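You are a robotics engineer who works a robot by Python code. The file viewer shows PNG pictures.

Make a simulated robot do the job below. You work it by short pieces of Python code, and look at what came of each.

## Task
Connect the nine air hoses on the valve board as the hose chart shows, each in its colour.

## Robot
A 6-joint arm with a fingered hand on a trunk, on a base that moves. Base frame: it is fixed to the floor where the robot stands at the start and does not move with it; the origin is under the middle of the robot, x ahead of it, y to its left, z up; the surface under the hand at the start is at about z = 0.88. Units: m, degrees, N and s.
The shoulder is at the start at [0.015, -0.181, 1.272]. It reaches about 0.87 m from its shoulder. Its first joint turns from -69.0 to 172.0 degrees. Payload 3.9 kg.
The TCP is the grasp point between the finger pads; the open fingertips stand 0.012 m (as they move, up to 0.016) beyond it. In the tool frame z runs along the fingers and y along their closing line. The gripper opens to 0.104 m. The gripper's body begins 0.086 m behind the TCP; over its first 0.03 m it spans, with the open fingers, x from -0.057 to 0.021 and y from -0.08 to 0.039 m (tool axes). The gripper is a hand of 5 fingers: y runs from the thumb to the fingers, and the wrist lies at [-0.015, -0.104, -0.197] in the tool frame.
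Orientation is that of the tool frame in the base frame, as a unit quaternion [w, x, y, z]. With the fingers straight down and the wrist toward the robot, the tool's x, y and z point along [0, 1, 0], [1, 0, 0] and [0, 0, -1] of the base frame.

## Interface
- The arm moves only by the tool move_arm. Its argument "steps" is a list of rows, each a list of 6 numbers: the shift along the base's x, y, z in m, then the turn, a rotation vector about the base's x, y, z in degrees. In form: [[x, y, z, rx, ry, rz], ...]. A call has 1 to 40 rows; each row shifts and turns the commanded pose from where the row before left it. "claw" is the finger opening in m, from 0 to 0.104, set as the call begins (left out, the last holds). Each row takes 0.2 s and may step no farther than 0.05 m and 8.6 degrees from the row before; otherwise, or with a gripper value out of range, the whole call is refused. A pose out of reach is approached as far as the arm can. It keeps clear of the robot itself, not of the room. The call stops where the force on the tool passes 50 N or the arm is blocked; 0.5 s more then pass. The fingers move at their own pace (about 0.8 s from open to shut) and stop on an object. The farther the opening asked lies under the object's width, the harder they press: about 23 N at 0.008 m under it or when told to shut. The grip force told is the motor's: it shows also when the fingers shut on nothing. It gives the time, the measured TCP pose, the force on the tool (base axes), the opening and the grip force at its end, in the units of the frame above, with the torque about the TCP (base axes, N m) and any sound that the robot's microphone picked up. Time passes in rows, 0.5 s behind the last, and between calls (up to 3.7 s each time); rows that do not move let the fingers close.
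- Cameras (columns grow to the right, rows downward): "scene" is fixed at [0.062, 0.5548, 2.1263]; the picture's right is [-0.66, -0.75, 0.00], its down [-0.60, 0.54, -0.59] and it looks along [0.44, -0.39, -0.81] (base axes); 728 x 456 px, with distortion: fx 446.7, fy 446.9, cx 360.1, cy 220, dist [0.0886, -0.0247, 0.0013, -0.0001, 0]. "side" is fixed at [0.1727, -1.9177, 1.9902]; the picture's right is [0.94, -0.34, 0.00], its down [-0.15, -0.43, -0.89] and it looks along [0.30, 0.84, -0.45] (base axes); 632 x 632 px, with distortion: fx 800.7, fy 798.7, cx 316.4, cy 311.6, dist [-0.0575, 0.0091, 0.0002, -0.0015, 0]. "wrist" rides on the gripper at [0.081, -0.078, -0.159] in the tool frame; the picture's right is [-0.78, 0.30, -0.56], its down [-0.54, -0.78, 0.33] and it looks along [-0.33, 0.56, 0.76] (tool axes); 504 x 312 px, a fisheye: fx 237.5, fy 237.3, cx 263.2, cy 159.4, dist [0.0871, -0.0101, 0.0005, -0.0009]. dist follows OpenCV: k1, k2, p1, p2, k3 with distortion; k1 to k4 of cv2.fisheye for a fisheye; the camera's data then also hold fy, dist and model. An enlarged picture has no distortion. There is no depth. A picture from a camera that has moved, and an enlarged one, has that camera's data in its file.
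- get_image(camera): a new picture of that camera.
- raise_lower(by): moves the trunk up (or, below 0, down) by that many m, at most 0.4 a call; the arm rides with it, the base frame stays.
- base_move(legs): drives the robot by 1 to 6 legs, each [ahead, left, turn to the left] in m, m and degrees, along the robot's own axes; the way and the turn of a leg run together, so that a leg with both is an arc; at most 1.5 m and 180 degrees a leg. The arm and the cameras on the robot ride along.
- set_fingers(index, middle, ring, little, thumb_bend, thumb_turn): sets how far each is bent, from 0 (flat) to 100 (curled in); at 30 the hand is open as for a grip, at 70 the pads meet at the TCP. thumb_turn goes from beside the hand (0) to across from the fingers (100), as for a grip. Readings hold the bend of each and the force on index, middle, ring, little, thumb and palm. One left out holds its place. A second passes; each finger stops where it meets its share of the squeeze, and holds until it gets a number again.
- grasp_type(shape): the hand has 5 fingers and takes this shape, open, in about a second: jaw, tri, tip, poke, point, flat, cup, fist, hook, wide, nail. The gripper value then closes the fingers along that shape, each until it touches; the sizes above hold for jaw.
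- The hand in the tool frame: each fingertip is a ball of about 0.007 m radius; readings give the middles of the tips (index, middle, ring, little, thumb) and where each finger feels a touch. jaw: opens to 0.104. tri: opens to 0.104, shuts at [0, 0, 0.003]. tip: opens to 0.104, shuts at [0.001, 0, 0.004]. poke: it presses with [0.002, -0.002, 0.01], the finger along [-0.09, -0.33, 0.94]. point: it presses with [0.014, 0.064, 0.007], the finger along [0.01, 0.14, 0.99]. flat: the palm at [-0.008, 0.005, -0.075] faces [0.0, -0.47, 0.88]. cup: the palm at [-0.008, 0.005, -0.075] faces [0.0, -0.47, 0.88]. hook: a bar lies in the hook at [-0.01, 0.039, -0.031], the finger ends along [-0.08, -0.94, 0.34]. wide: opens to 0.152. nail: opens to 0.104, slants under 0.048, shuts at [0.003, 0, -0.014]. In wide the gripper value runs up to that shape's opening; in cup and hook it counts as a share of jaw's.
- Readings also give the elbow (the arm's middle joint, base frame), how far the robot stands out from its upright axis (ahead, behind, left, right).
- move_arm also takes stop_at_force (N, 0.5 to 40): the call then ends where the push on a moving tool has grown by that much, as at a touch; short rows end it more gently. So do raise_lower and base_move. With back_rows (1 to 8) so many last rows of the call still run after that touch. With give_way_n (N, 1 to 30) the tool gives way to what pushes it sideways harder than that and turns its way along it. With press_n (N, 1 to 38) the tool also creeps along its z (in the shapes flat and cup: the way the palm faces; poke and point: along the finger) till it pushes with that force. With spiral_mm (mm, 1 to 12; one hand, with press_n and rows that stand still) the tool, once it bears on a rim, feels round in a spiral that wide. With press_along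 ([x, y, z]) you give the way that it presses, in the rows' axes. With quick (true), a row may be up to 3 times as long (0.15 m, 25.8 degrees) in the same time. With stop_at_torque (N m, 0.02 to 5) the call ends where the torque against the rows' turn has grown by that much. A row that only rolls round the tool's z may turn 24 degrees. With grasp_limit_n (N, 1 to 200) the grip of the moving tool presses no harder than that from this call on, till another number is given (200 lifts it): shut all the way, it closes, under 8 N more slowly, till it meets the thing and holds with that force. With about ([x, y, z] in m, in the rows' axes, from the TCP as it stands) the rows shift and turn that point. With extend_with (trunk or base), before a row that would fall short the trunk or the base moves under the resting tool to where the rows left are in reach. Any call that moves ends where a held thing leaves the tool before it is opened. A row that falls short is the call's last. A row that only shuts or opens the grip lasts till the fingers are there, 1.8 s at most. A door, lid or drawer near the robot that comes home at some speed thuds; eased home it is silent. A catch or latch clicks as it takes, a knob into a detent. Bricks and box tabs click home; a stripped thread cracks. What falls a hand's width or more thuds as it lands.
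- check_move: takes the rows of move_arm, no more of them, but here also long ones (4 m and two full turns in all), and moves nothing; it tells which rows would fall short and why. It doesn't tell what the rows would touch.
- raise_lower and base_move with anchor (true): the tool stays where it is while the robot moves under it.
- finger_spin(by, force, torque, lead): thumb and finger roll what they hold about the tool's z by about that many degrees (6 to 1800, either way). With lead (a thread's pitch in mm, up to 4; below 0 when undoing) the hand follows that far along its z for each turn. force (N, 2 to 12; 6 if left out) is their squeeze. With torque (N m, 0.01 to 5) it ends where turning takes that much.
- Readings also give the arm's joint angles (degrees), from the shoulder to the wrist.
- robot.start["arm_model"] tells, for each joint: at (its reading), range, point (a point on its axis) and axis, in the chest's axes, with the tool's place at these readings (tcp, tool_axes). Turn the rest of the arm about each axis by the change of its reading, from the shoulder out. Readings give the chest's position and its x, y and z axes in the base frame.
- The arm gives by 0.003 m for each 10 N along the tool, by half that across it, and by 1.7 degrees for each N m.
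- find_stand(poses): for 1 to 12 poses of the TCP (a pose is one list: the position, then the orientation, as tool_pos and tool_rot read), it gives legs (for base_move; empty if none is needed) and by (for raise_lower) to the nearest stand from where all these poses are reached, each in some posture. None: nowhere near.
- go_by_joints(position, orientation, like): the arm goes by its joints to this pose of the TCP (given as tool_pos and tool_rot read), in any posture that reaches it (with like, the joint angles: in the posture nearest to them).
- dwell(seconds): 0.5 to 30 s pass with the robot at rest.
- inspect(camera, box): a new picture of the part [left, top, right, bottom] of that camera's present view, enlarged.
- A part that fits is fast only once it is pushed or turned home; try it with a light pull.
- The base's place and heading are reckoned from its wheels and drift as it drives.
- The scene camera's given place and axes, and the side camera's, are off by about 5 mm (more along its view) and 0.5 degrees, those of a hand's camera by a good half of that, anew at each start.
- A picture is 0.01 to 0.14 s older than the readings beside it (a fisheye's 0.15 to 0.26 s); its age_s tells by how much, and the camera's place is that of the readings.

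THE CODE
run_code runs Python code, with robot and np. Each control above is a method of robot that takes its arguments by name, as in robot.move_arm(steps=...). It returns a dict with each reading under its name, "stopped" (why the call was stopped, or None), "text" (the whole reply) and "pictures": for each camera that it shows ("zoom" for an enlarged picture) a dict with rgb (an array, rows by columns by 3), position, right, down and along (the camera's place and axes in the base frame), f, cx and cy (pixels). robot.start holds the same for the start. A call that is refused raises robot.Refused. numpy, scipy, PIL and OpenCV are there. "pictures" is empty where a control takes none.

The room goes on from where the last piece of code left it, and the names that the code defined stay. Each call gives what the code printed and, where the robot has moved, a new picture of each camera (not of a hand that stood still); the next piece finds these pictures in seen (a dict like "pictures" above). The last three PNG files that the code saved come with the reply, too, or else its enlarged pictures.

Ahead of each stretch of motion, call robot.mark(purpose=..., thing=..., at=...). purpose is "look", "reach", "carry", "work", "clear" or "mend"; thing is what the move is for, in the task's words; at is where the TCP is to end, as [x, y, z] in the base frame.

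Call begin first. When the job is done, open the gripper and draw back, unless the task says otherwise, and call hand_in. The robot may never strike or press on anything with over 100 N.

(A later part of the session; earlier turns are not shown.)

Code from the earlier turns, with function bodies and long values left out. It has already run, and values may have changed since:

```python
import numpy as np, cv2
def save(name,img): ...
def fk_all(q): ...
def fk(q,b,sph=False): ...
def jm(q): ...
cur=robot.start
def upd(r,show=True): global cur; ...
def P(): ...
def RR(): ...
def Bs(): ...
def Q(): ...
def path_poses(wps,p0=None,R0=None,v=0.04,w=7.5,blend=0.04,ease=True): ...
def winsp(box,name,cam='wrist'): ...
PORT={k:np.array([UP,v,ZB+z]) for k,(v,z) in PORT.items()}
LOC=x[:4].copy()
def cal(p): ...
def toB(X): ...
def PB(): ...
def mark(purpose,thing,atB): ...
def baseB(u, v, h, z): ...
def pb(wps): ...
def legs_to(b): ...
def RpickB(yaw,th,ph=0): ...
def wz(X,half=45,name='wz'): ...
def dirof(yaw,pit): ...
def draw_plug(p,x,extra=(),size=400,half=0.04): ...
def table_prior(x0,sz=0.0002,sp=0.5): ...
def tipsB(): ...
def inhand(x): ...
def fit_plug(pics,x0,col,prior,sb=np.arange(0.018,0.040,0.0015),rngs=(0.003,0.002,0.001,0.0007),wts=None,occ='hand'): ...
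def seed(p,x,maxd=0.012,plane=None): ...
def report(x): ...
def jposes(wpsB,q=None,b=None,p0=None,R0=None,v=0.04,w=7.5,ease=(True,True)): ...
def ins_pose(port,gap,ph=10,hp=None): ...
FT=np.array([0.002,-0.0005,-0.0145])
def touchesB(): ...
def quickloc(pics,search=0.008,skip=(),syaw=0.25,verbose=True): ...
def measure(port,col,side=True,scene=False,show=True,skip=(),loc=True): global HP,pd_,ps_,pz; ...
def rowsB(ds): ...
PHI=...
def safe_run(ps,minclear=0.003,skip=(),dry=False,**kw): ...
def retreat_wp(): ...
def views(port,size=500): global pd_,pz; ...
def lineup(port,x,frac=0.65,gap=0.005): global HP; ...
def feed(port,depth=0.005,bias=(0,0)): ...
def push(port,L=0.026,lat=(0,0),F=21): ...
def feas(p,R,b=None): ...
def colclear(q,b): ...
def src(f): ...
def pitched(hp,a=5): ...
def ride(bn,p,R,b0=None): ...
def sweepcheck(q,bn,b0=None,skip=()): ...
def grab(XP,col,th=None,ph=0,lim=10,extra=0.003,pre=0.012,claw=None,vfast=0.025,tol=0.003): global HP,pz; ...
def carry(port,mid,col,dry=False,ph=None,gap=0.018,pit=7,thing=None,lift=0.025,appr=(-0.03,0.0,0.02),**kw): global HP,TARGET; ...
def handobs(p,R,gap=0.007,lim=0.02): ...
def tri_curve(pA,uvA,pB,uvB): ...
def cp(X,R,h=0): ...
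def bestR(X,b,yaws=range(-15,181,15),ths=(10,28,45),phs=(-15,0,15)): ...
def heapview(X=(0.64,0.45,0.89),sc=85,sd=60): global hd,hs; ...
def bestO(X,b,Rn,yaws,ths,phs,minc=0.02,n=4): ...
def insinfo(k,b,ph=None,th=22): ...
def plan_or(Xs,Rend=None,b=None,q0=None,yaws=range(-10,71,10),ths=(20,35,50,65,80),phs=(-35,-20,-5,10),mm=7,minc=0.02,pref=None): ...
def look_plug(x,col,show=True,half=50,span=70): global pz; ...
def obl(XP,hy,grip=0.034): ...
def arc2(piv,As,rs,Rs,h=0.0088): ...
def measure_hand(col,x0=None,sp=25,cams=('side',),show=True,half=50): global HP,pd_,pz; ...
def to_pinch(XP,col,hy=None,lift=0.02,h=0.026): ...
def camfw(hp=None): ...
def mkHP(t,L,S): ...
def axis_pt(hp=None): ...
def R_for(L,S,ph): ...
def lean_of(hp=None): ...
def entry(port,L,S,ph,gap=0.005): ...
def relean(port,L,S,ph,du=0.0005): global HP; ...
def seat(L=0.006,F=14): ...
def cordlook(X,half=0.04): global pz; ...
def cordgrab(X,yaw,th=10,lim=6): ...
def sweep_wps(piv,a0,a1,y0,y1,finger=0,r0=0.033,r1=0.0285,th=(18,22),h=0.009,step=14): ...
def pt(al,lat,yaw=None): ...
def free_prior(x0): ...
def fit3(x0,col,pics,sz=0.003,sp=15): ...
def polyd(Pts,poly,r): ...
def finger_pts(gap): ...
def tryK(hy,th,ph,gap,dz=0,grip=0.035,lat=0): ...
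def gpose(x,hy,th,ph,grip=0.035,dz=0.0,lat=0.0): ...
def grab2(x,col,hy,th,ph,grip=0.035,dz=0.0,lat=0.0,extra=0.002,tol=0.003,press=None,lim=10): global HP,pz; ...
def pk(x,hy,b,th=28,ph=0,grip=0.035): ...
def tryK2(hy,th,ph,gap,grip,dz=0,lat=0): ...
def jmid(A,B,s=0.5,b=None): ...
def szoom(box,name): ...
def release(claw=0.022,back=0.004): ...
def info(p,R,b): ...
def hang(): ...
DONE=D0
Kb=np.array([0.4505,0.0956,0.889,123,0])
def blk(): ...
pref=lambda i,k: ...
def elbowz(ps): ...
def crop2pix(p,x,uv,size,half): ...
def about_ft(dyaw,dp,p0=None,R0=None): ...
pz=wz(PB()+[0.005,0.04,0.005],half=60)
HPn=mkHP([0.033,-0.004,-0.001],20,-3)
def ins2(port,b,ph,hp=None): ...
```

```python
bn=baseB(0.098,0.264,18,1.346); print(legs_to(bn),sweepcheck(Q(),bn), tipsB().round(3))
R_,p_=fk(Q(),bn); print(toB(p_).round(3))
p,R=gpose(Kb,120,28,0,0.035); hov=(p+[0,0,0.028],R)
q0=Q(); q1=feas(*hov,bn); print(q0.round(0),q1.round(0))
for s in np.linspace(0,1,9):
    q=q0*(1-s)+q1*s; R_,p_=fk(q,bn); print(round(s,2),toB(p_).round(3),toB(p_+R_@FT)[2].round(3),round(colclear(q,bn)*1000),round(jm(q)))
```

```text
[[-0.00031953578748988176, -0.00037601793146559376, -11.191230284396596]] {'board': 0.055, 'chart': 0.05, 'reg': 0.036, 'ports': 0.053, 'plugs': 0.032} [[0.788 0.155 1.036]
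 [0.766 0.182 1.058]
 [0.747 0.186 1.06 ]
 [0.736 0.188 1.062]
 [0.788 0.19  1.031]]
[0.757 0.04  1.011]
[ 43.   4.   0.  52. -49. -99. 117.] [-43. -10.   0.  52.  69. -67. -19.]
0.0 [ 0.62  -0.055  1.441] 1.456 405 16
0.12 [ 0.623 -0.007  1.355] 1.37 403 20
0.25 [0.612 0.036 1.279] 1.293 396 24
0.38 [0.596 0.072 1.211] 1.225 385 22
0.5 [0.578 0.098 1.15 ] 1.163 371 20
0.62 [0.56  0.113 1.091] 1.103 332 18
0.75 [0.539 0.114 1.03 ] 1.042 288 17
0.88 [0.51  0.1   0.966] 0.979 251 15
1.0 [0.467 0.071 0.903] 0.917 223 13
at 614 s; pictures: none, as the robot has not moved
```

```python
am=robot.start['arm_model']
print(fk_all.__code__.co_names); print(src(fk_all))
q0=np.array(am['at'],float)
R_,p_=fk(Q(),Bs()); print((p_-P()).round(4))
import types,builtins
used=set()
def names(co):
    s=set(co.co_names)
    for c in co.co_consts:
        if isinstance(c,types.CodeType): s|=names(c)
    return s
for k,f in list(globals().items()):
    if isinstance(f,types.FunctionType) and f.__globals__ is globals(): used|=names(f.__code__)
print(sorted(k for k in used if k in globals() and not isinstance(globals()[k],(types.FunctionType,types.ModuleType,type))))
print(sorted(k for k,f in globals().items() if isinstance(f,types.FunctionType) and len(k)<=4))
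```

```text
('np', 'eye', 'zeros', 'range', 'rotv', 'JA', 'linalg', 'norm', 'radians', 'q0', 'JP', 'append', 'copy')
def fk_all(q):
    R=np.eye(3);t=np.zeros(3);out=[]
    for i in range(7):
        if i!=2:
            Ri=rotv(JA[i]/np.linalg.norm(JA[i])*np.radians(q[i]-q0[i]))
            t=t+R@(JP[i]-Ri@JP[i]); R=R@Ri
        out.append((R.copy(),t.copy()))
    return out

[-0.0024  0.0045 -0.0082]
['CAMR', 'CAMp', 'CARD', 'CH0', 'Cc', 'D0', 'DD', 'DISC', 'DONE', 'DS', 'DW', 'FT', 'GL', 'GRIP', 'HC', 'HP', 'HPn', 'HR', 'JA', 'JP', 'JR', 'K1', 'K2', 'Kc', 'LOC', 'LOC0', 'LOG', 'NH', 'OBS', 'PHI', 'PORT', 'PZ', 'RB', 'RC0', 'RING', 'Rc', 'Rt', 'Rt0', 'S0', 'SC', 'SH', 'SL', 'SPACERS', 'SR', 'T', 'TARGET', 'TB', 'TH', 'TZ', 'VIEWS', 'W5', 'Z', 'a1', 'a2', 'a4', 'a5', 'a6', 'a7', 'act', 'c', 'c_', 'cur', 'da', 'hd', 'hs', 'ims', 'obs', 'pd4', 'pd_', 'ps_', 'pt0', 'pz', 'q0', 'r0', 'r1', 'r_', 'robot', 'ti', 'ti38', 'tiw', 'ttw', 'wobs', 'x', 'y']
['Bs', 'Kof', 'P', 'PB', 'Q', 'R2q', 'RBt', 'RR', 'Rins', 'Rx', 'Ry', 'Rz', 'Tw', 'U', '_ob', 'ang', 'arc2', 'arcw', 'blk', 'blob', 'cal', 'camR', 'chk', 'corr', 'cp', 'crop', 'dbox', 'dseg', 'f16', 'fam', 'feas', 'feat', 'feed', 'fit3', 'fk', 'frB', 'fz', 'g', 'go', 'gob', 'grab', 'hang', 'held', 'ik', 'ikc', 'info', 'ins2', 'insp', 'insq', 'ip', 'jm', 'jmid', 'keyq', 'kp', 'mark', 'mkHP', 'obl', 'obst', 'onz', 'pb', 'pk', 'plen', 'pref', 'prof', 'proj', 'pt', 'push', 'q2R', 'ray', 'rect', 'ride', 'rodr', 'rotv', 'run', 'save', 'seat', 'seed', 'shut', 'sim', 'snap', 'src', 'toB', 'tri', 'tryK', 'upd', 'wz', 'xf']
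at 614 s; pictures: none, as the robot has not moved
```

```python
qa_=Q(); qb_=feas(*hov,bn); print(qa_.round(0),qb_.round(0))
for s in np.linspace(0,1,9):
    q=qa_*(1-s)+qb_*s; R_,p_=fk(q,bn); print(round(s,2),toB(p_).round(3),toB(p_+R_@FT)[2].round(3),round(colclear(q,bn)*1000),round(jm(q)))
```

```text
[ 43.   4.   0.  52. -49. -99. 117.] [-44.  73.   0. 121.  74. -16.  13.]
0.0 [0.757 0.04  1.011] 1.025 62 16
0.12 [ 0.743 -0.02   0.939] 0.954 52 26
0.25 [ 0.724 -0.067  0.898] 0.912 68 36
0.38 [ 0.702 -0.094  0.88 ] 0.895 99 47
0.5 [ 0.677 -0.097  0.878] 0.893 133 57
0.62 [ 0.645 -0.076  0.883] 0.898 168 49
0.75 [ 0.601 -0.035  0.889] 0.904 203 40
0.88 [0.541 0.017 0.895] 0.91 204 31
1.0 [0.467 0.071 0.903] 0.917 168 22
at 614 s; pictures: none, as the robot has not moved
```

```python
for (u,v,h) in ((0.098,0.264,18),(0.098,0.264,14),(0.085,0.22,20),(0.09,0.18,20)):
    b=baseB(u,v,h,1.346)
    for hy in (108,116,123):
        o=[]
        for dz in (0,0.03):
            p,R=gpose(Kb,hy,28,0,0.035); q=feas(p+[0,0,dz],R,b); o.append(None if q is None else q.round(0))
        print((u,v,h),hy,*o)
    print('   PR',[ins2('PUSHER R',b,ph) for ph in (0,16)])
```

```text
(0.098, 0.264, 18) 108 [-41.  54.   0. 120.  52. -24.  27.] [-48.  65.   0. 122.  37. -15.  48.]
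(0.098, 0.264, 18) 116 [-38.  59.   0. 118.  69. -26.  10.] [-47.  72.   0. 122.  59. -14.  28.]
(0.098, 0.264, 18) 123 [-35.  60.   0. 116.  82. -31.  -4.] [-43.  75.   0. 121.  84. -17.   4.]
   PR [[(44, 32), (70, 20)], [(47, 29), (74, 16)]]
(0.098, 0.264, 14) 108 [-32.  47.   0. 119.  57. -35.  16.] [-36.  56.   0. 124.  54. -31.  27.]
(0.098, 0.264, 14) 116 [-29.  50.   0. 117.  69. -39.   4.] [-33.  59.   0. 122.  69. -33.  12.]
(0.098, 0.264, 14) 123 [-25.  51.   0. 114.  77. -44.  -7.] [-29.  60.   0. 119.  79. -38.  -1.]
   PR [[(36, 34), (65, 22)], [(39, 32), (69, 18)]]
(0.085, 0.22, 20) 108 [-34.  43.   0. 121.  46. -35.  26.] [-38.  51.   0. 125.  41. -32.  37.]
(0.085, 0.22, 20) 116 [-32.  47.   0. 119.  58. -36.  14.] [-36.  56.   0. 124.  56. -31.  24.]
(0.085, 0.22, 20) 123 [-29.  50.   0. 118.  69. -40.   3.] [-33.  58.   0. 122.  68. -34.  11.]
   PR [[(41, 31), (68, 18)], [(46, 28), (73, 14)]]
(0.09, 0.18, 20) 108 [-29.  31.   0. 123.  40. -46.  22.] [-31.  36.   0. 128.  38. -46.  29.]
(0.09, 0.18, 20) 116 [-27.  35.   0. 122.  50. -47.  13.] [-29.  41.   0. 127.  49. -46.  20.]
(0.09, 0.18, 20) 123 [-25.  38.   0. 120.  59. -50.   5.] [-27.  44.   0. 125.  58. -48.  12.]
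   PR [[(43, 28), (69, 16)], [(49, 24), (75, 12)]]
at 614 s; pictures: none, as the robot has not moved
```

```python
bn=baseB(0.098,0.264,14,1.346); print(sweepcheck(Q(),bn))
p,R=gpose(Kb,118,28,0,0.035); hov=(p+[0,0,0.028],R)
mark('reach','black hose plug at the table edge',p)
upd(robot.move_arm(steps=[[0]*6],claw=0.023)) if False else None
upd(robot.base_move(legs=[[0,0,legs_to(bn)[0][2]]]))
print(PB().round(3), toB(np.array([Bs()[0],Bs()[1],0])).round(3),Bs()[2]+LOC[2])
ob=quickloc([winsp([60,20,300,312],'loc')],search=0.012,skip=DONE)
w=[(np.array([0.655,0.0,0.995]),RpickB(32,25,-5)),(np.array([0.555,0.02,0.955]),RpickB(80,27,0)),hov]
ps=jposes(w); safe_run(ps,dry=True)
```

```text
{'board': 0.055, 'chart': 0.05, 'reg': 0.036, 'ports': 0.053, 'plugs': 0.032}
t 615.2 p [0.7349, -0.073, 1.0156] F [-0.3, 0.5, 0.5] T [0.01, 0.04, 0.04] gap 0.0194 grip 0.1 q [43.4, 4.1, 0.0, 51.9, -49.3, -99.3, 117.2] | stop: None []
[ 0.743 -0.007  1.018] [0.099 0.266 0.003] 13.791230284396597
loc shift [-2.5 -5.6 -0.6] -0.08 [('PUSHER L', np.float64(0.2)), ('PUSHER R', np.float64(0.4))]
  sim 22 rows ok True margin 16 maxstep 11 q [-30.  57.   0. 121.  71. -37.   7.] {'table': (0.031, 21, 24)}
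    (0.74,-0.01,1.02) (0.71,-0.00,1.01) (0.67,-0.00,1.01) (0.62,-0.02,0.97) (0.59,-0.01,0.97) (0.54,0.03,0.94) (0.49,0.05,0.92) (0.47,0.07,0.90)
NOT RUN True {} every row is in reach
at 615 s; pictures: scene, wrist, side, 1050_zoom.png
```

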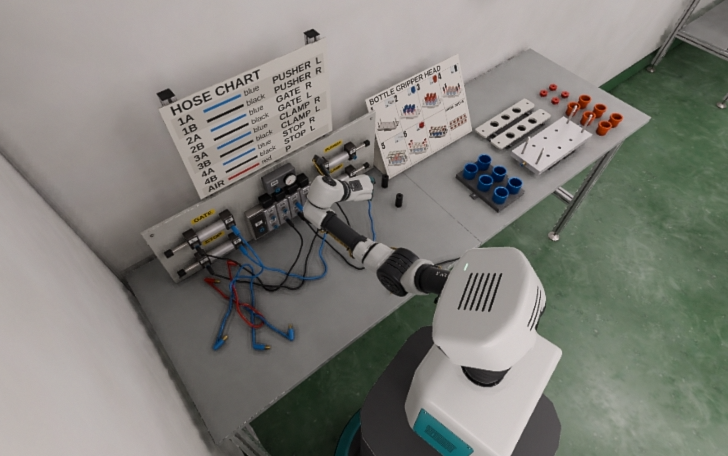

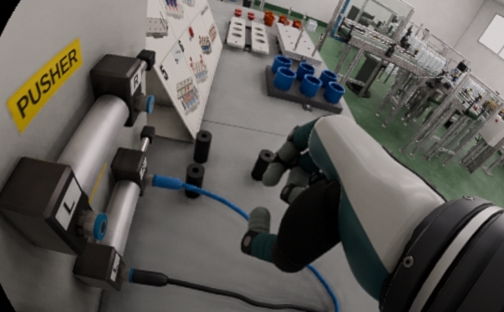

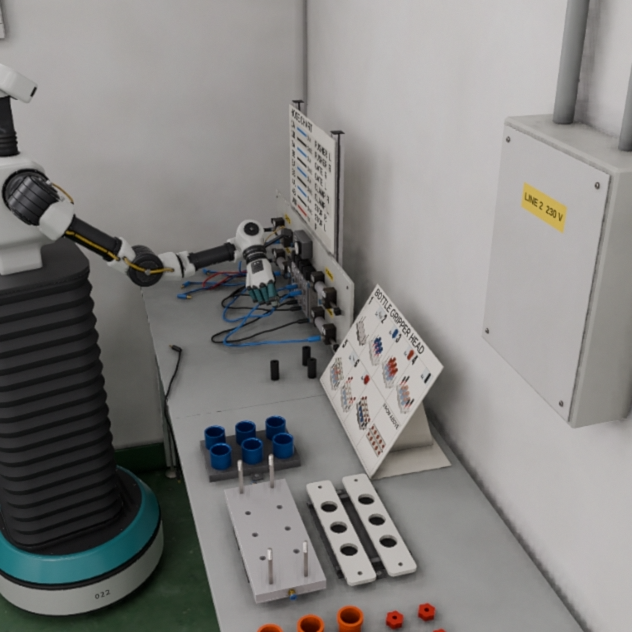

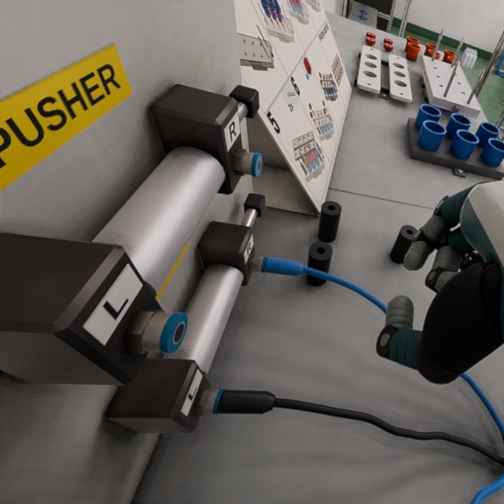

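```python
ok=safe_run(ps,claw=0.023)
if ok: XP=look_plug(Kb,'black'); print(XP)
```

```text
sim 22 rows ok True margin 16 maxstep 11 q [-30.  57.   0. 121.  71. -37.   7.] {'table': (0.031, 21, 24)}
    (0.74,-0.01,1.02) (0.71,-0.00,1.01) (0.67,-0.00,1.01) (0.62,-0.02,0.97) (0.59,-0.01,0.97) (0.54,0.03,0.94) (0.49,0.05,0.92) (0.47,0.07,0.90)
t 620.7 p [0.4677, 0.0327, 0.9016] F [0.2, -0.5, -0.3] T [0.06, 0.01, -0.04] gap 0.0234 grip 0.1 q [-29.9, 55.3, 0.0, 120.9, 69.8, -39.0, 7.7] | stop: None ["joints allow a turn about the tool's z of: [90.0, -100.0]"]
plug [  0.4479   0.0913   0.889  130.6153  -0.0285] [41] moved [-2.6 -4.3  0. ] 7.6 True
[  0.4479   0.0913   0.889  130.6153  -0.0285]
at 621 s; pictures: scene, wrist, side, o1.png
```

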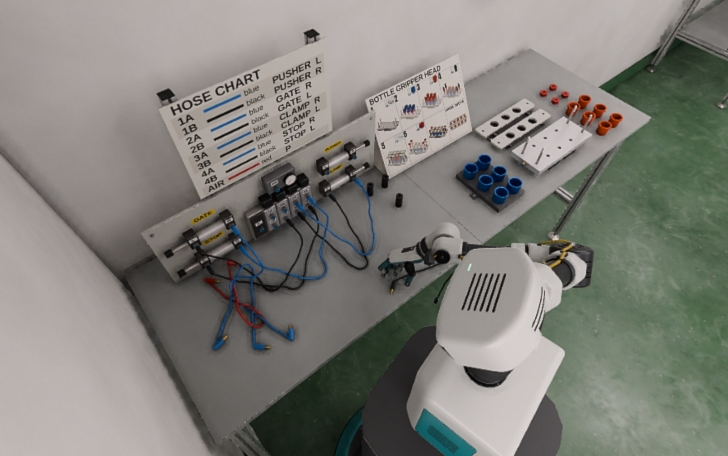

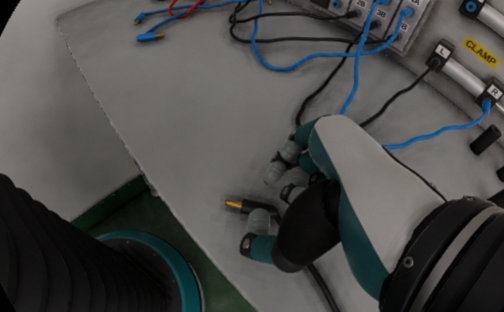

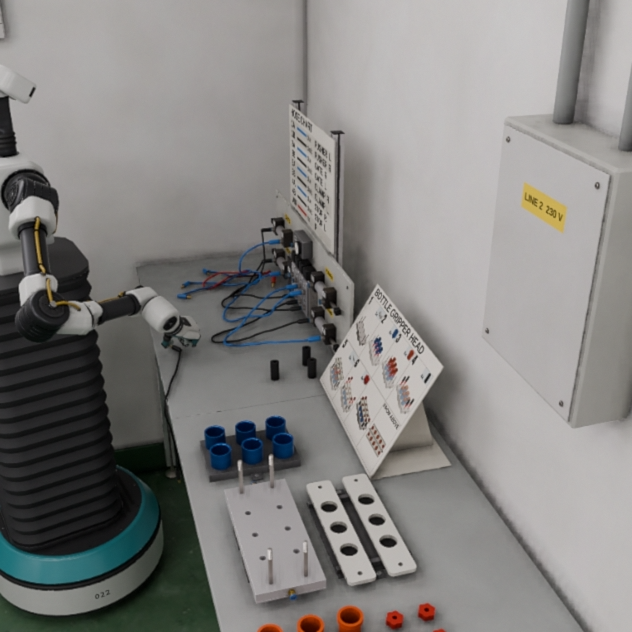

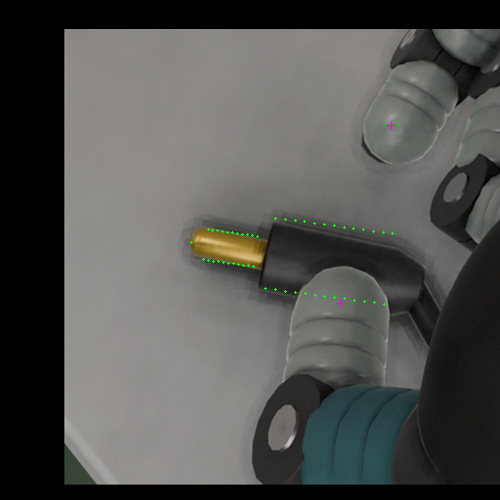

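```python
x0=XP.copy(); x0[3]=126
xk,n=fit_plug([cal(pz)],x0,'black',table_prior(x0),rngs=(0.0012,0.0008)); print(xk,n)
save('o1.png',draw_plug(cal(pz),xk,size=600,half=0.04))
```

```text
[  0.4487   0.0917   0.889  124.1515  -0.0114] [41]
at 621 s; pictures: o1.png
```

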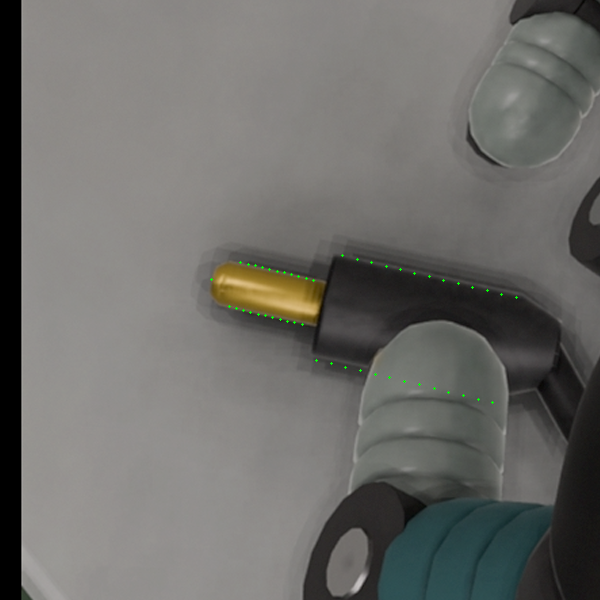

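```python
grab(obl(xk,123,0.036),'black',extra=0.004); print(camfw())
```

```text
t 622.8 p [0.4702, 0.0282, 0.8751] F [0.2, -0.3, 1.7] T [-0.01, -0.01, 0.02] gap 0.0233 grip 0.1 q [-24.2, 48.9, 0.0, 114.3, 75.2, -47.2, -5.6] | stop: stopped in row 5: the force on the tool changed by as much as was asked; the commanded pose now lies on the row's line, as far along as the tool got ['touch: [[-0.0026, 0.0224, -0.0078], -, -, -, [-0.0023, -0.022, -0.0072]]', "joints allow a turn about the tool's z of: [100.0, -90.0]", "stopped in row 5: the force on the tool changed by as much as was asked; the commanded pose now lies on the row's line, as far along as the tool got"]
  down: err [ 1.9 -0.   1.8] tips z [0.8899 0.892 ] [array([0.4906, 0.0736, 0.8827]), None, None, None, array([0.453 , 0.0499, 0.8822])]
t 623.9 p [0.4702, 0.0282, 0.8748] F [0.9, 0.4, 1.3] T [-0.02, 0.0, 0.01] gap 0.0092 grip 5.7 q [-24.2, 48.8, 0.0, 114.2, 75.2, -47.2, -5.7] | stop: None ['mean force: [0.51, 0.12, 1.26]', 'touch: [[0.0031, 0.0059, -0.014], -, -, -, [0.0024, -0.0074, -0.0154]]', "joints allow a turn about the tool's z of: [100.0, -90.0]"]
  closed [array([0.4756, 0.0664, 0.8905]), None, None, None, array([0.4651, 0.0581, 0.8914])] [4.8, 0.0, 0.0, 0.0, 4.6, 0.1]
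in hand: tip [ 0.0337 -0.0068  0.004 ] lean 28.1 skew -1.8 grip@36.3 mm, axis beyond contacts 2.0 mm, lateral -4.9
-33.1
at 624 s; pictures: scene, wrist, side, o1.png
```

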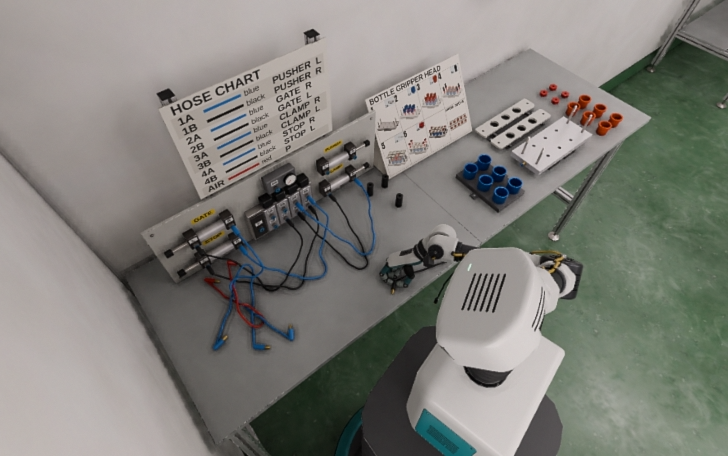

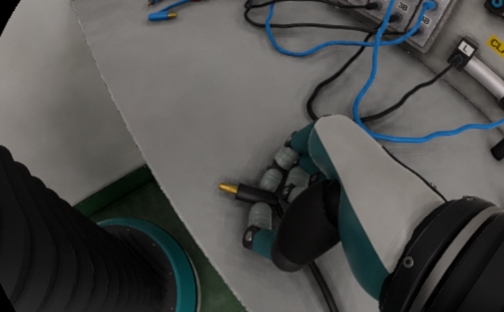

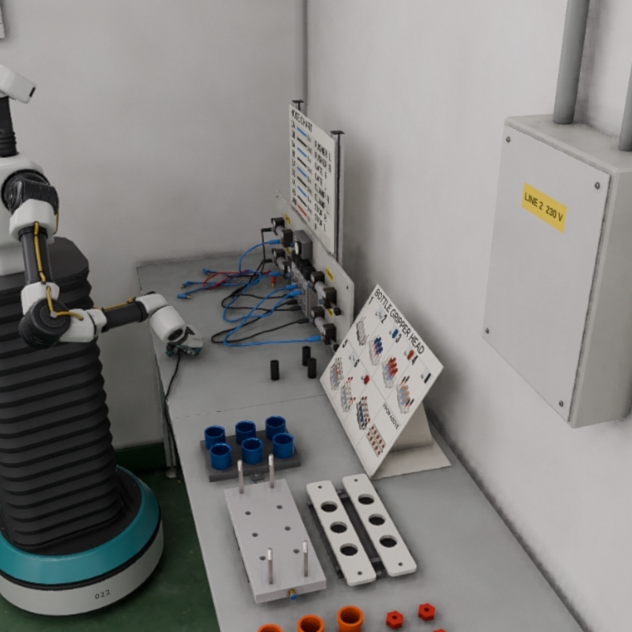

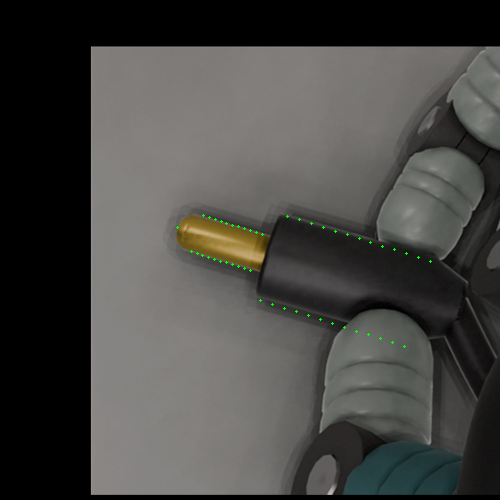

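```python
upd(robot.dwell(seconds=0.6)); print(touchesB(),cur['finger forces'])
pz=wz(xk[:3]-0.022*dirof(xk[3],0)); x0,ok=seed(cal(pz),xk,plane=[0,0,1]); xp,n=fit_plug([cal(pz)],x0,'black',table_prior(x0)); report(xp); HP=inhand(xp)
save('o1.png',draw_plug(cal(pz),xp,size=500,half=0.04)); print(tipsB()[[0,4]].round(4)); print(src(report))
```

```text
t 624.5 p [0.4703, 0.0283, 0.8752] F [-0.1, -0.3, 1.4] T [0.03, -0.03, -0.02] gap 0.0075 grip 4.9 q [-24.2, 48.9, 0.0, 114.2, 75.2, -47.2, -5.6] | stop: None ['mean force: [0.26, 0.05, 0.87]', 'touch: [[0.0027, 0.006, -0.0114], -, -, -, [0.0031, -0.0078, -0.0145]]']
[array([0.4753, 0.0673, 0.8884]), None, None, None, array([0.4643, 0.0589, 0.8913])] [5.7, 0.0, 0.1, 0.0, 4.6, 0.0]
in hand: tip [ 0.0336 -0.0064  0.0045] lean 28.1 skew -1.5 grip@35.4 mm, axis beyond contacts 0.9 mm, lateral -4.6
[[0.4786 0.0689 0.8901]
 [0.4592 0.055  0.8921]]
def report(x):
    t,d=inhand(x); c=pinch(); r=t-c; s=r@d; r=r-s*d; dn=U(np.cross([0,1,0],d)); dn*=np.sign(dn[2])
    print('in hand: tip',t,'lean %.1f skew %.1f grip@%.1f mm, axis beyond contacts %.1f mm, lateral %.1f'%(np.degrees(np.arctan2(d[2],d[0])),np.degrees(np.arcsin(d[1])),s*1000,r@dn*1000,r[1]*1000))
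at 624 s; pictures: scene, wrist, side, o1.png
```

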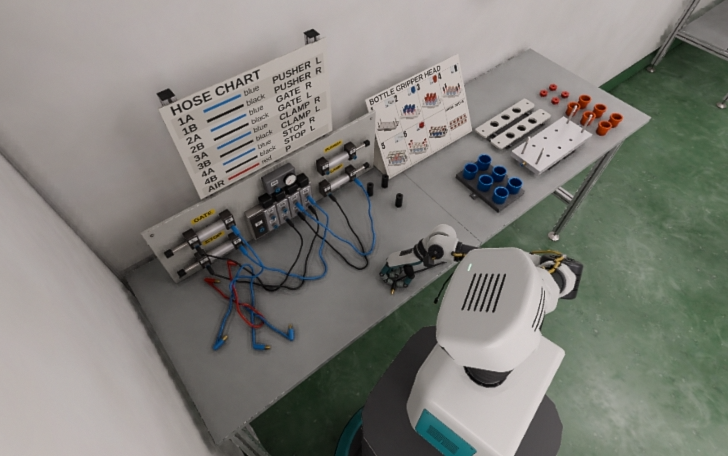

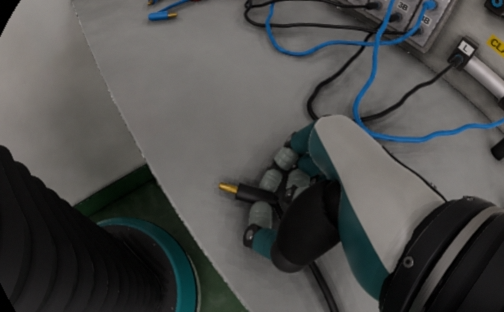

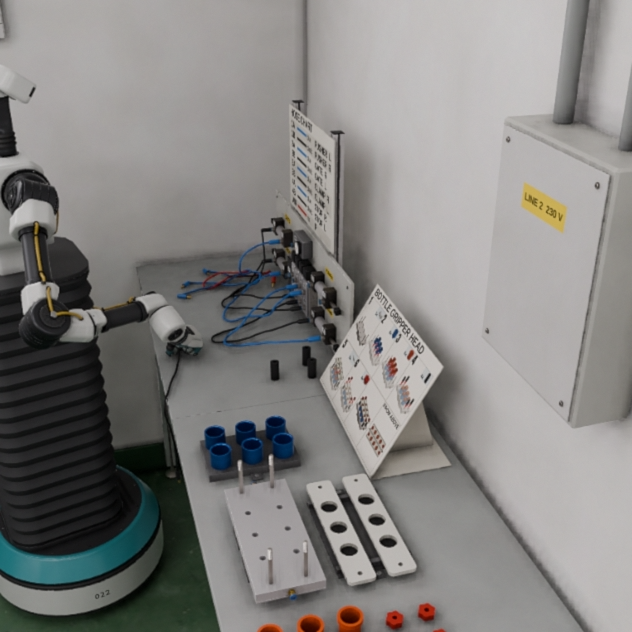

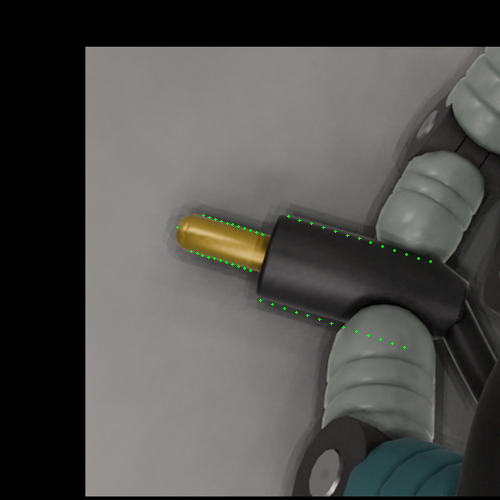

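```python
d_=dirof(xp[3],0)
upd(robot.move_arm(steps=rowsB([[0,0,0.0005],d_*0.003]),claw=0.02))
upd(robot.move_arm(steps=[[0]*6]*6,claw=0.0,grasp_limit_n=10,press_n=3.5,press_along=[0,0,-1]))
print(touchesB(),cur['finger forces'],tipsB()[[0,4]].round(4))
pz=wz(xk[:3]-0.022*dirof(xk[3],0)); x0,ok=seed(cal(pz),xk,plane=[0,0,1]); xp,n=fit_plug([cal(pz)],x0,'black',table_prior(x0)); report(xp); HP=inhand(xp)
save('o1.png',draw_plug(cal(pz),xp,size=500,half=0.04))
```

```text
t 626.0 p [0.4682, 0.0298, 0.8744] F [0.2, -0.4, 0.1] T [0.02, 0.01, -0.06] gap 0.0194 grip 0.0 q [-24.3, 48.4, 0.0, 114.6, 74.5, -47.3, -5.3] | stop: None ['touch: [-, -, -, -, [0.0026, -0.0073, -0.0155]]', "joints allow a turn about the tool's z of: [100.0, -90.0]"]
t 628.6 p [0.4685, 0.0299, 0.874] F [0.8, 0.7, 4.0] T [0.02, -0.02, 0.02] gap 0.0079 grip 9.9 q [-24.2, 48.3, 0.0, 114.4, 74.7, -47.3, -5.6] | stop: None ['mean force: [0.18, 0.51, 3.64]', 'touch: [[0.0015, 0.0071, -0.013], -, -, -, [0.0033, -0.0079, -0.0134]]', "joints allow a turn about the tool's z of: [100.0, -90.0]"]
[array([0.4752, 0.0678, 0.8881]), None, None, None, array([0.4619, 0.0608, 0.8893])] [10.7, 0.0, 0.1, 0.0, 8.9, 0.0] [[0.4774 0.0708 0.8893]
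 [0.4585 0.0565 0.8908]]
in hand: tip [ 0.0317 -0.0059  0.0021] lean 28.0 skew -5.0 grip@33.4 mm, axis beyond contacts -0.3 mm, lateral -2.6
at 629 s; pictures: scene, wrist, side, o1.png
```

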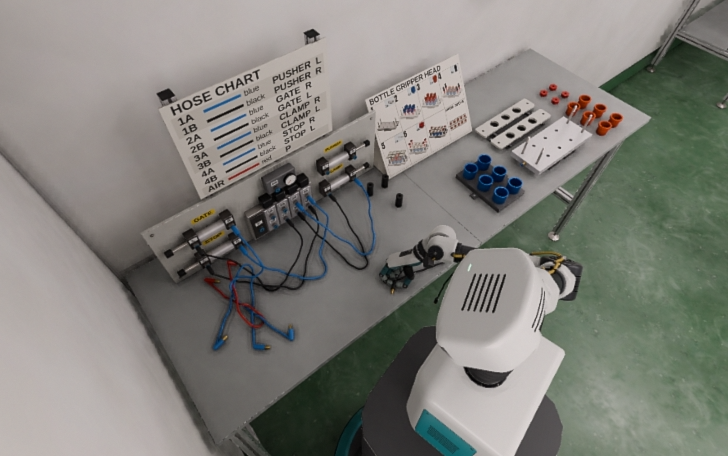

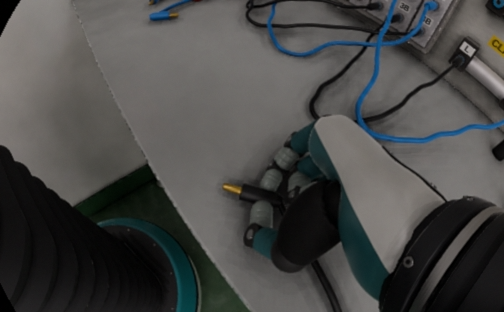

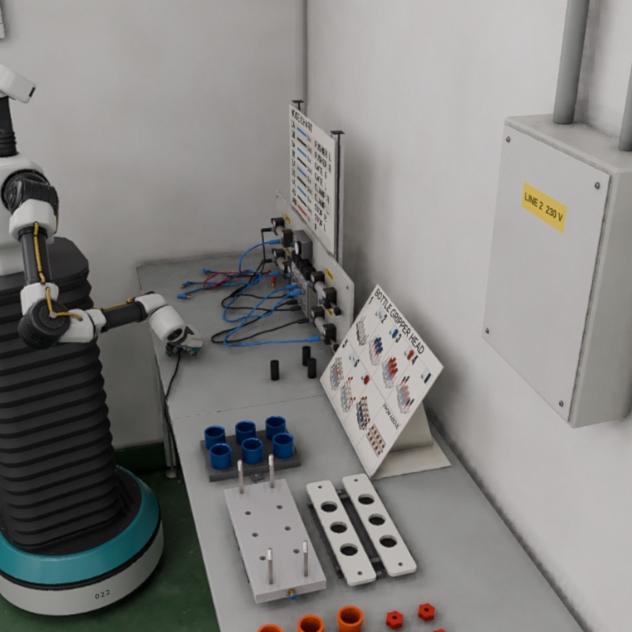

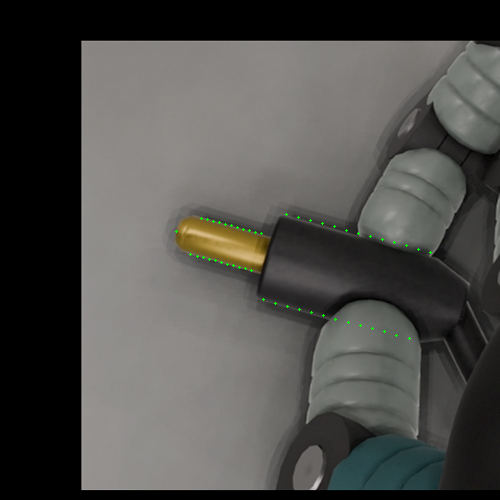

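```python
PHI['PUSHER R']=17
mid=[(np.array([0.535,0.05,0.925]),RpickB(92,27,0)),(np.array([0.615,0.01,0.975]),RpickB(55,26,5)),(np.array([0.70,-0.035,1.02]),RpickB(18,24,12))]
carry('PUSHER R',mid,'black',pit=7,gap=0.02,appr=(-0.03,0.004,0.0),lift=0.012,dry=True)
for pit in (7,11,15):
    TARGET='PUSHER R'; p,R=ins_pose('PUSHER R',-0.019,17,hp=pitched(HP,pit)); print(pit,handobs(p,R),feas(p,R).round(0))
```

```text
final q [ 59.  19.   0.  38. -12. -83. 103.]
  sim 21 rows ok True margin 16 maxstep 11 q [ 47.  21.   0.  60.  -8. -94. 103.] {'chart': (0.054, 20, 28), 'cyl': (0.059, 20, 15)}
    (0.49,0.07,0.91) (0.54,0.05,0.93) (0.59,0.02,0.95) (0.63,-0.00,0.99) (0.68,-0.03,1.01) (0.74,-0.05,1.03) (0.79,-0.07,1.04)
NOT RUN True {} every row is in reach
7 {'chart': (19, 28), 'cyl': (20, 15)} [ 58.  19.   0.  39. -12. -84. 103.]
11 {'chart': (11, 28), 'cyl': (19, 15)} [ 64.  19.   0.  31. -13. -83. 101.]
Traceback (most recent call last):
  File "code382", line 5, in <module>
    TARGET='PUSHER R'; p,R=ins_pose('PUSHER R',-0.019,17,hp=pitched(HP,pit)); print(pit,handobs(p,R),feas(p,R).round(0))
                                                                                                     ^^^^^^^^^^^^^^^
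AttributeError: 'NoneType' object has no attribute 'round'
at 629 s; pictures: scene, wrist, side
```

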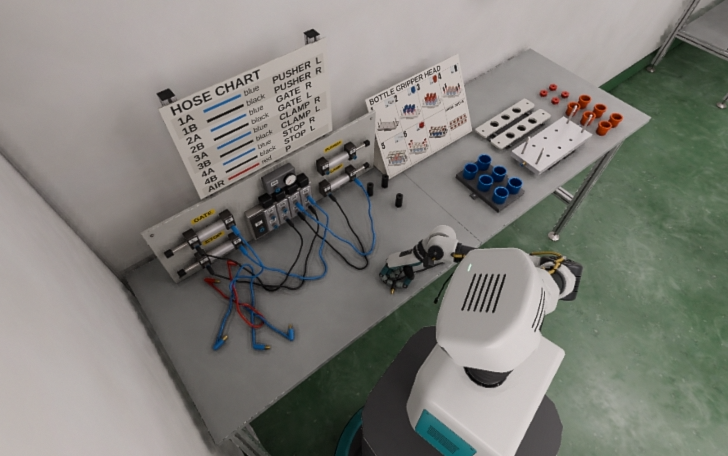

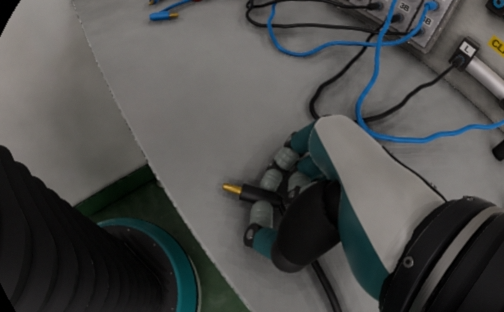

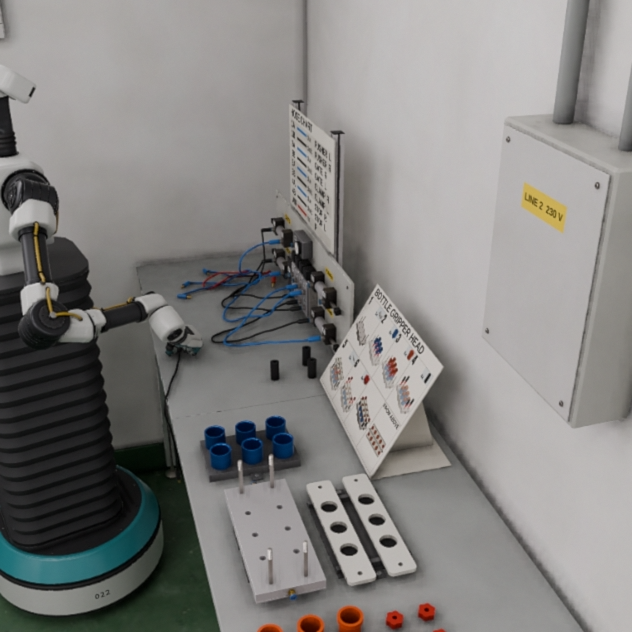

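```python
mid=[(np.array([0.535,0.05,0.925]),RpickB(92,30,0)),(np.array([0.615,0.01,0.975]),RpickB(55,34,5)),(np.array([0.70,-0.035,1.015]),RpickB(18,33,12))]
ok=carry('PUSHER R',mid,'black',pit=6,gap=0.018,appr=(-0.03,0.004,-0.005),lift=0.012)
if ok: x2=measure('PUSHER R','black'); print(camfw())
```

```text
final q [ 58.  19.   0.  40. -12. -83. 104.]
  sim 21 rows ok True margin 17 maxstep 11 q [ 47.  21.   0.  60.  -8. -93. 104.] {'chart': (0.055, 20, 28), 'cyl': (0.057, 20, 15)}
    (0.49,0.07,0.91) (0.54,0.05,0.93) (0.58,0.03,0.95) (0.64,-0.00,0.99) (0.68,-0.03,1.00) (0.74,-0.06,1.03) (0.79,-0.07,1.04)
t 633.9 p [0.7812, -0.132, 1.0324] F [-1.0, -0.6, -0.9] T [-0.03, 0.01, 0.02] gap 0.0081 grip 4.3 q [46.9, 20.1, 0.0, 58.7, -8.8, -92.8, 104.0] | stop: None ['touch: [[0.003, 0.0061, -0.0141], -, -, -, [0.0031, -0.0067, -0.0159]]', "joints allow a turn about the tool's z of: [30.0, -160.0]"]
loc shift [ 2.7  2.5 -0. ] 0.0 [('PUSHER R', np.float64(0.2)), ('PUSHER R', np.float64(0.4))]
tri [-0.3  0.2  1.6] 0.1
in hand: tip [ 0.0309 -0.0024  0.0023] lean 25.7 skew -2.0 grip@32.7 mm, axis beyond contacts 3.5 mm, lateral -1.0
tip-port mm [-16.    1.8  -6.9] yaw -1.9 pitch -4.7 [38, 37]
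-22.5
at 634 s; pictures: scene, wrist, side, o1.png
```

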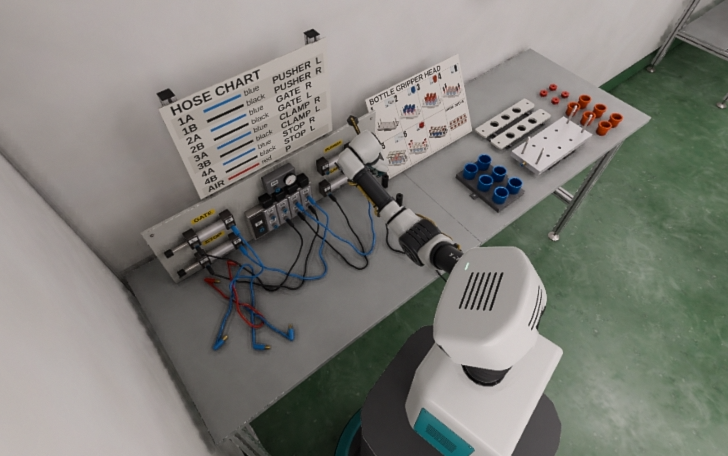

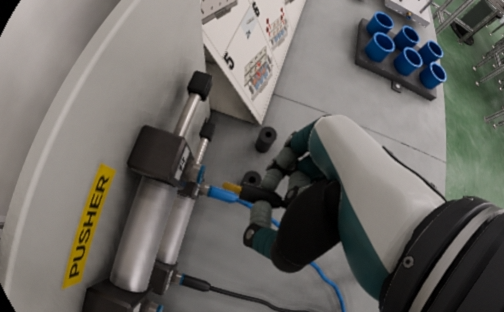

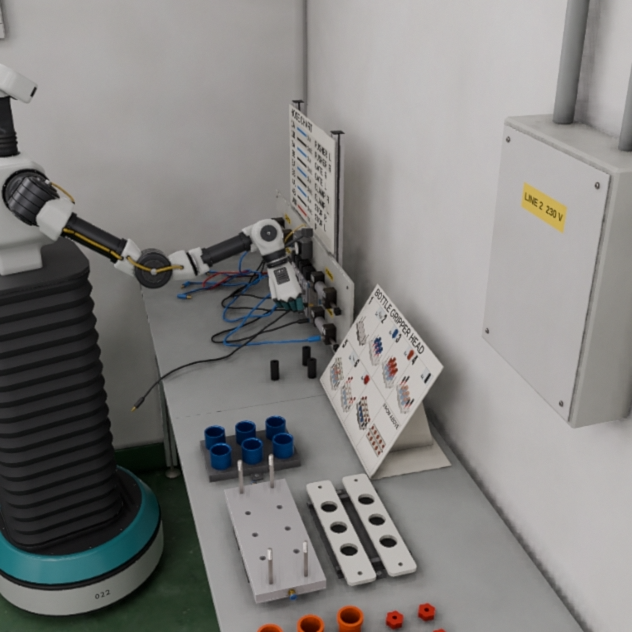

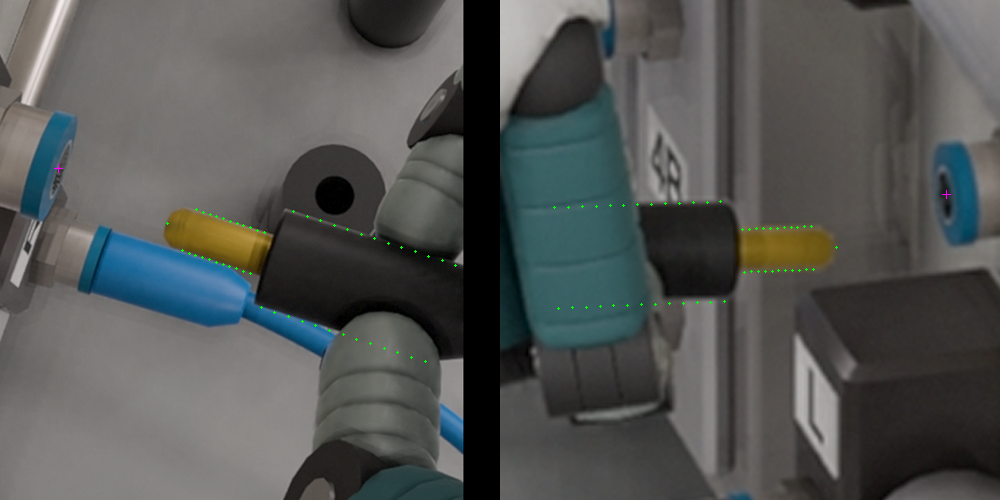

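```python
mark('work','black hose end into port PUSHER R',ins_pose('PUSHER R',-0.016,17)[0])
ok=lineup('PUSHER R',x2,frac=0.65,gap=0.005)
if ok:
    x3=measure('PUSHER R','black',loc=False)
    e=(x3[:3]-PORT['PUSHER R'])*1000
    if np.hypot(e[1],e[2])<4 and e[0]<-2: d=feed('PUSHER R',depth=0.006); views('PUSHER R')
```

```text
sim 9 rows ok True margin 23 maxstep 3 q [ 56.  20.   0.  44. -10. -82. 103.] {'board': (0.045, 8, 15), 'chart': (0.023, 8, 28), 'cyl': (0.013, 8, 15)}
t 635.2 p [0.7925, -0.1371, 1.0369] F [0.2, 0.6, -0.3] T [0.01, 0.03, 0.01] gap 0.0081 grip 4.3 q [46.7, 20.6, 0.0, 58.7, -8.2, -89.2, 103.7] | stop: None ['touch: [[0.0033, 0.0054, -0.014], -, -, -, [0.0034, -0.0069, -0.0155]]', "joints allow a turn about the tool's z of: [30.0, -160.0]"]
  off [-4.8 -1.7 -0.8]
tri [-0.5  0.4  2.5] 0.2
in hand: tip [ 0.0312 -0.0033  0.0024] lean 26.0 skew -2.4 grip@32.7 mm, axis beyond contacts 3.2 mm, lateral -1.2
tip-port mm [-4.4 -0.9 -0.5] yaw -0.0 pitch -1.9 [38, 38]
t 636.6 p [0.8007, -0.1365, 1.0375] F [-1.8, -0.4, -0.1] T [0.01, -0.03, -0.02] gap 0.0088 grip 4.3 q [49.2, 20.0, 0.0, 54.5, -9.3, -87.3, 103.7] | stop: None ['touch: [[0.0026, 0.0052, -0.0135], -, -, -, [0.0027, -0.0075, -0.015]]', "joints allow a turn about the tool's z of: [30.0, -150.0]"]
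  fed [3.7 0.4 0.1] F [-1.8 -0.5 -0.1] [4.5, 0.1, 0.1, 0.0, 4.1, 0.0]
at 637 s; pictures: scene, wrist, side, o1.png
```

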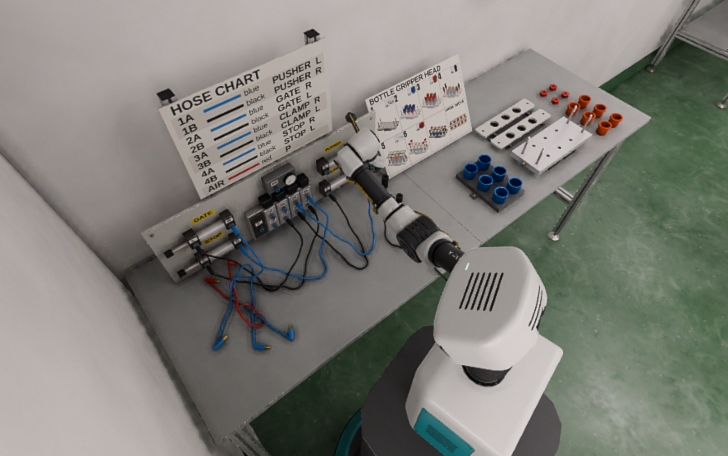

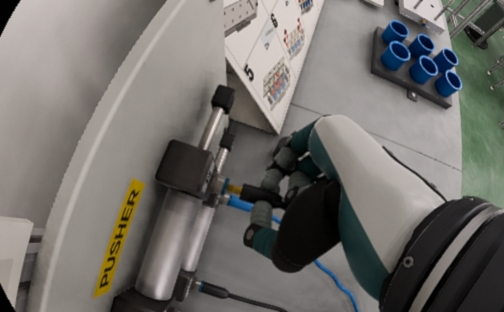

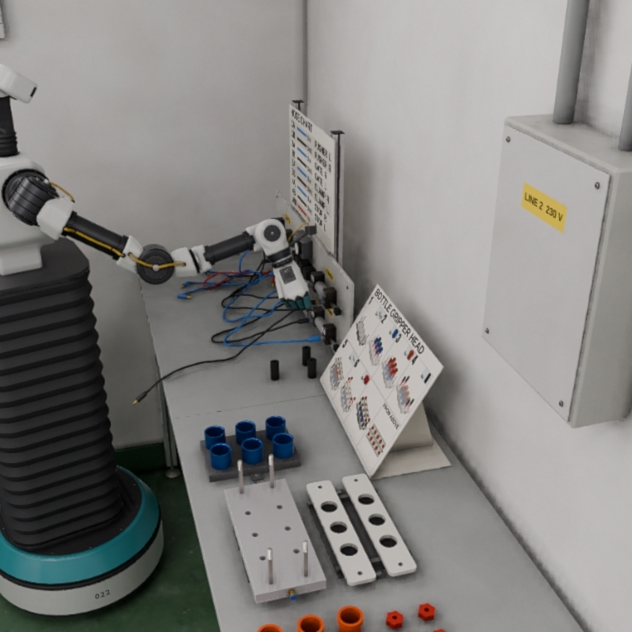

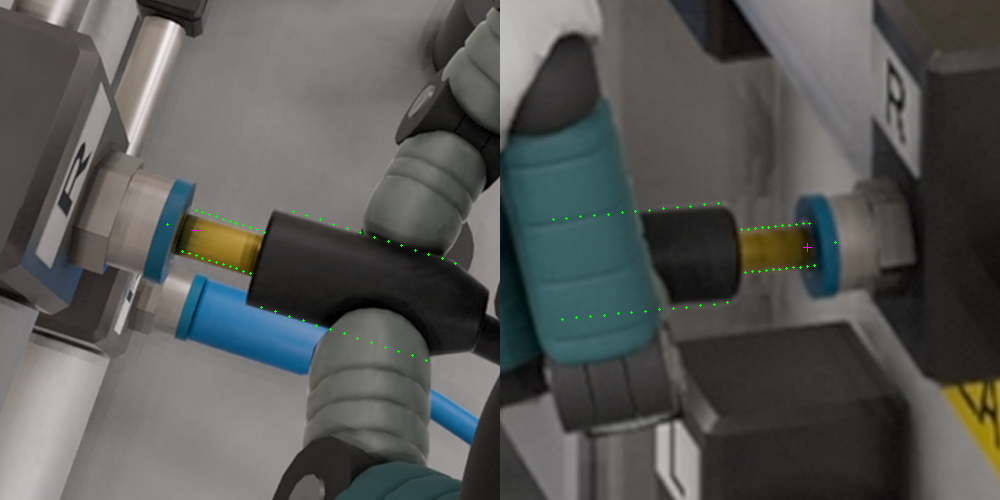

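```python
sn=push('PUSHER R',0.024,F=25); print(sn); views('PUSHER R')
```

```text
t 638.8 p [0.8173, -0.1378, 1.0359] F [-19.9, 3.3, -3.1] T [-0.03, -0.21, -0.17] gap 0.0065 grip 22.4 q [55.6, 19.1, 0.0, 42.1, -11.4, -81.5, 104.0] | stop: None ['touch: [[0.0047, 0.0056, -0.0102], -, -, -, [0.0007, -0.007, -0.0134]]', "joints allow a turn about the tool's z of: [10.0, -140.0]"]
  pushed [16.7  0.1 -1.6] F [-20.1   1.7  -3.1] [21.5, 0.0, 0.0, 0.0, 21.5, 0.0]
False
at 639 s; pictures: scene, wrist, side, o1.png
```

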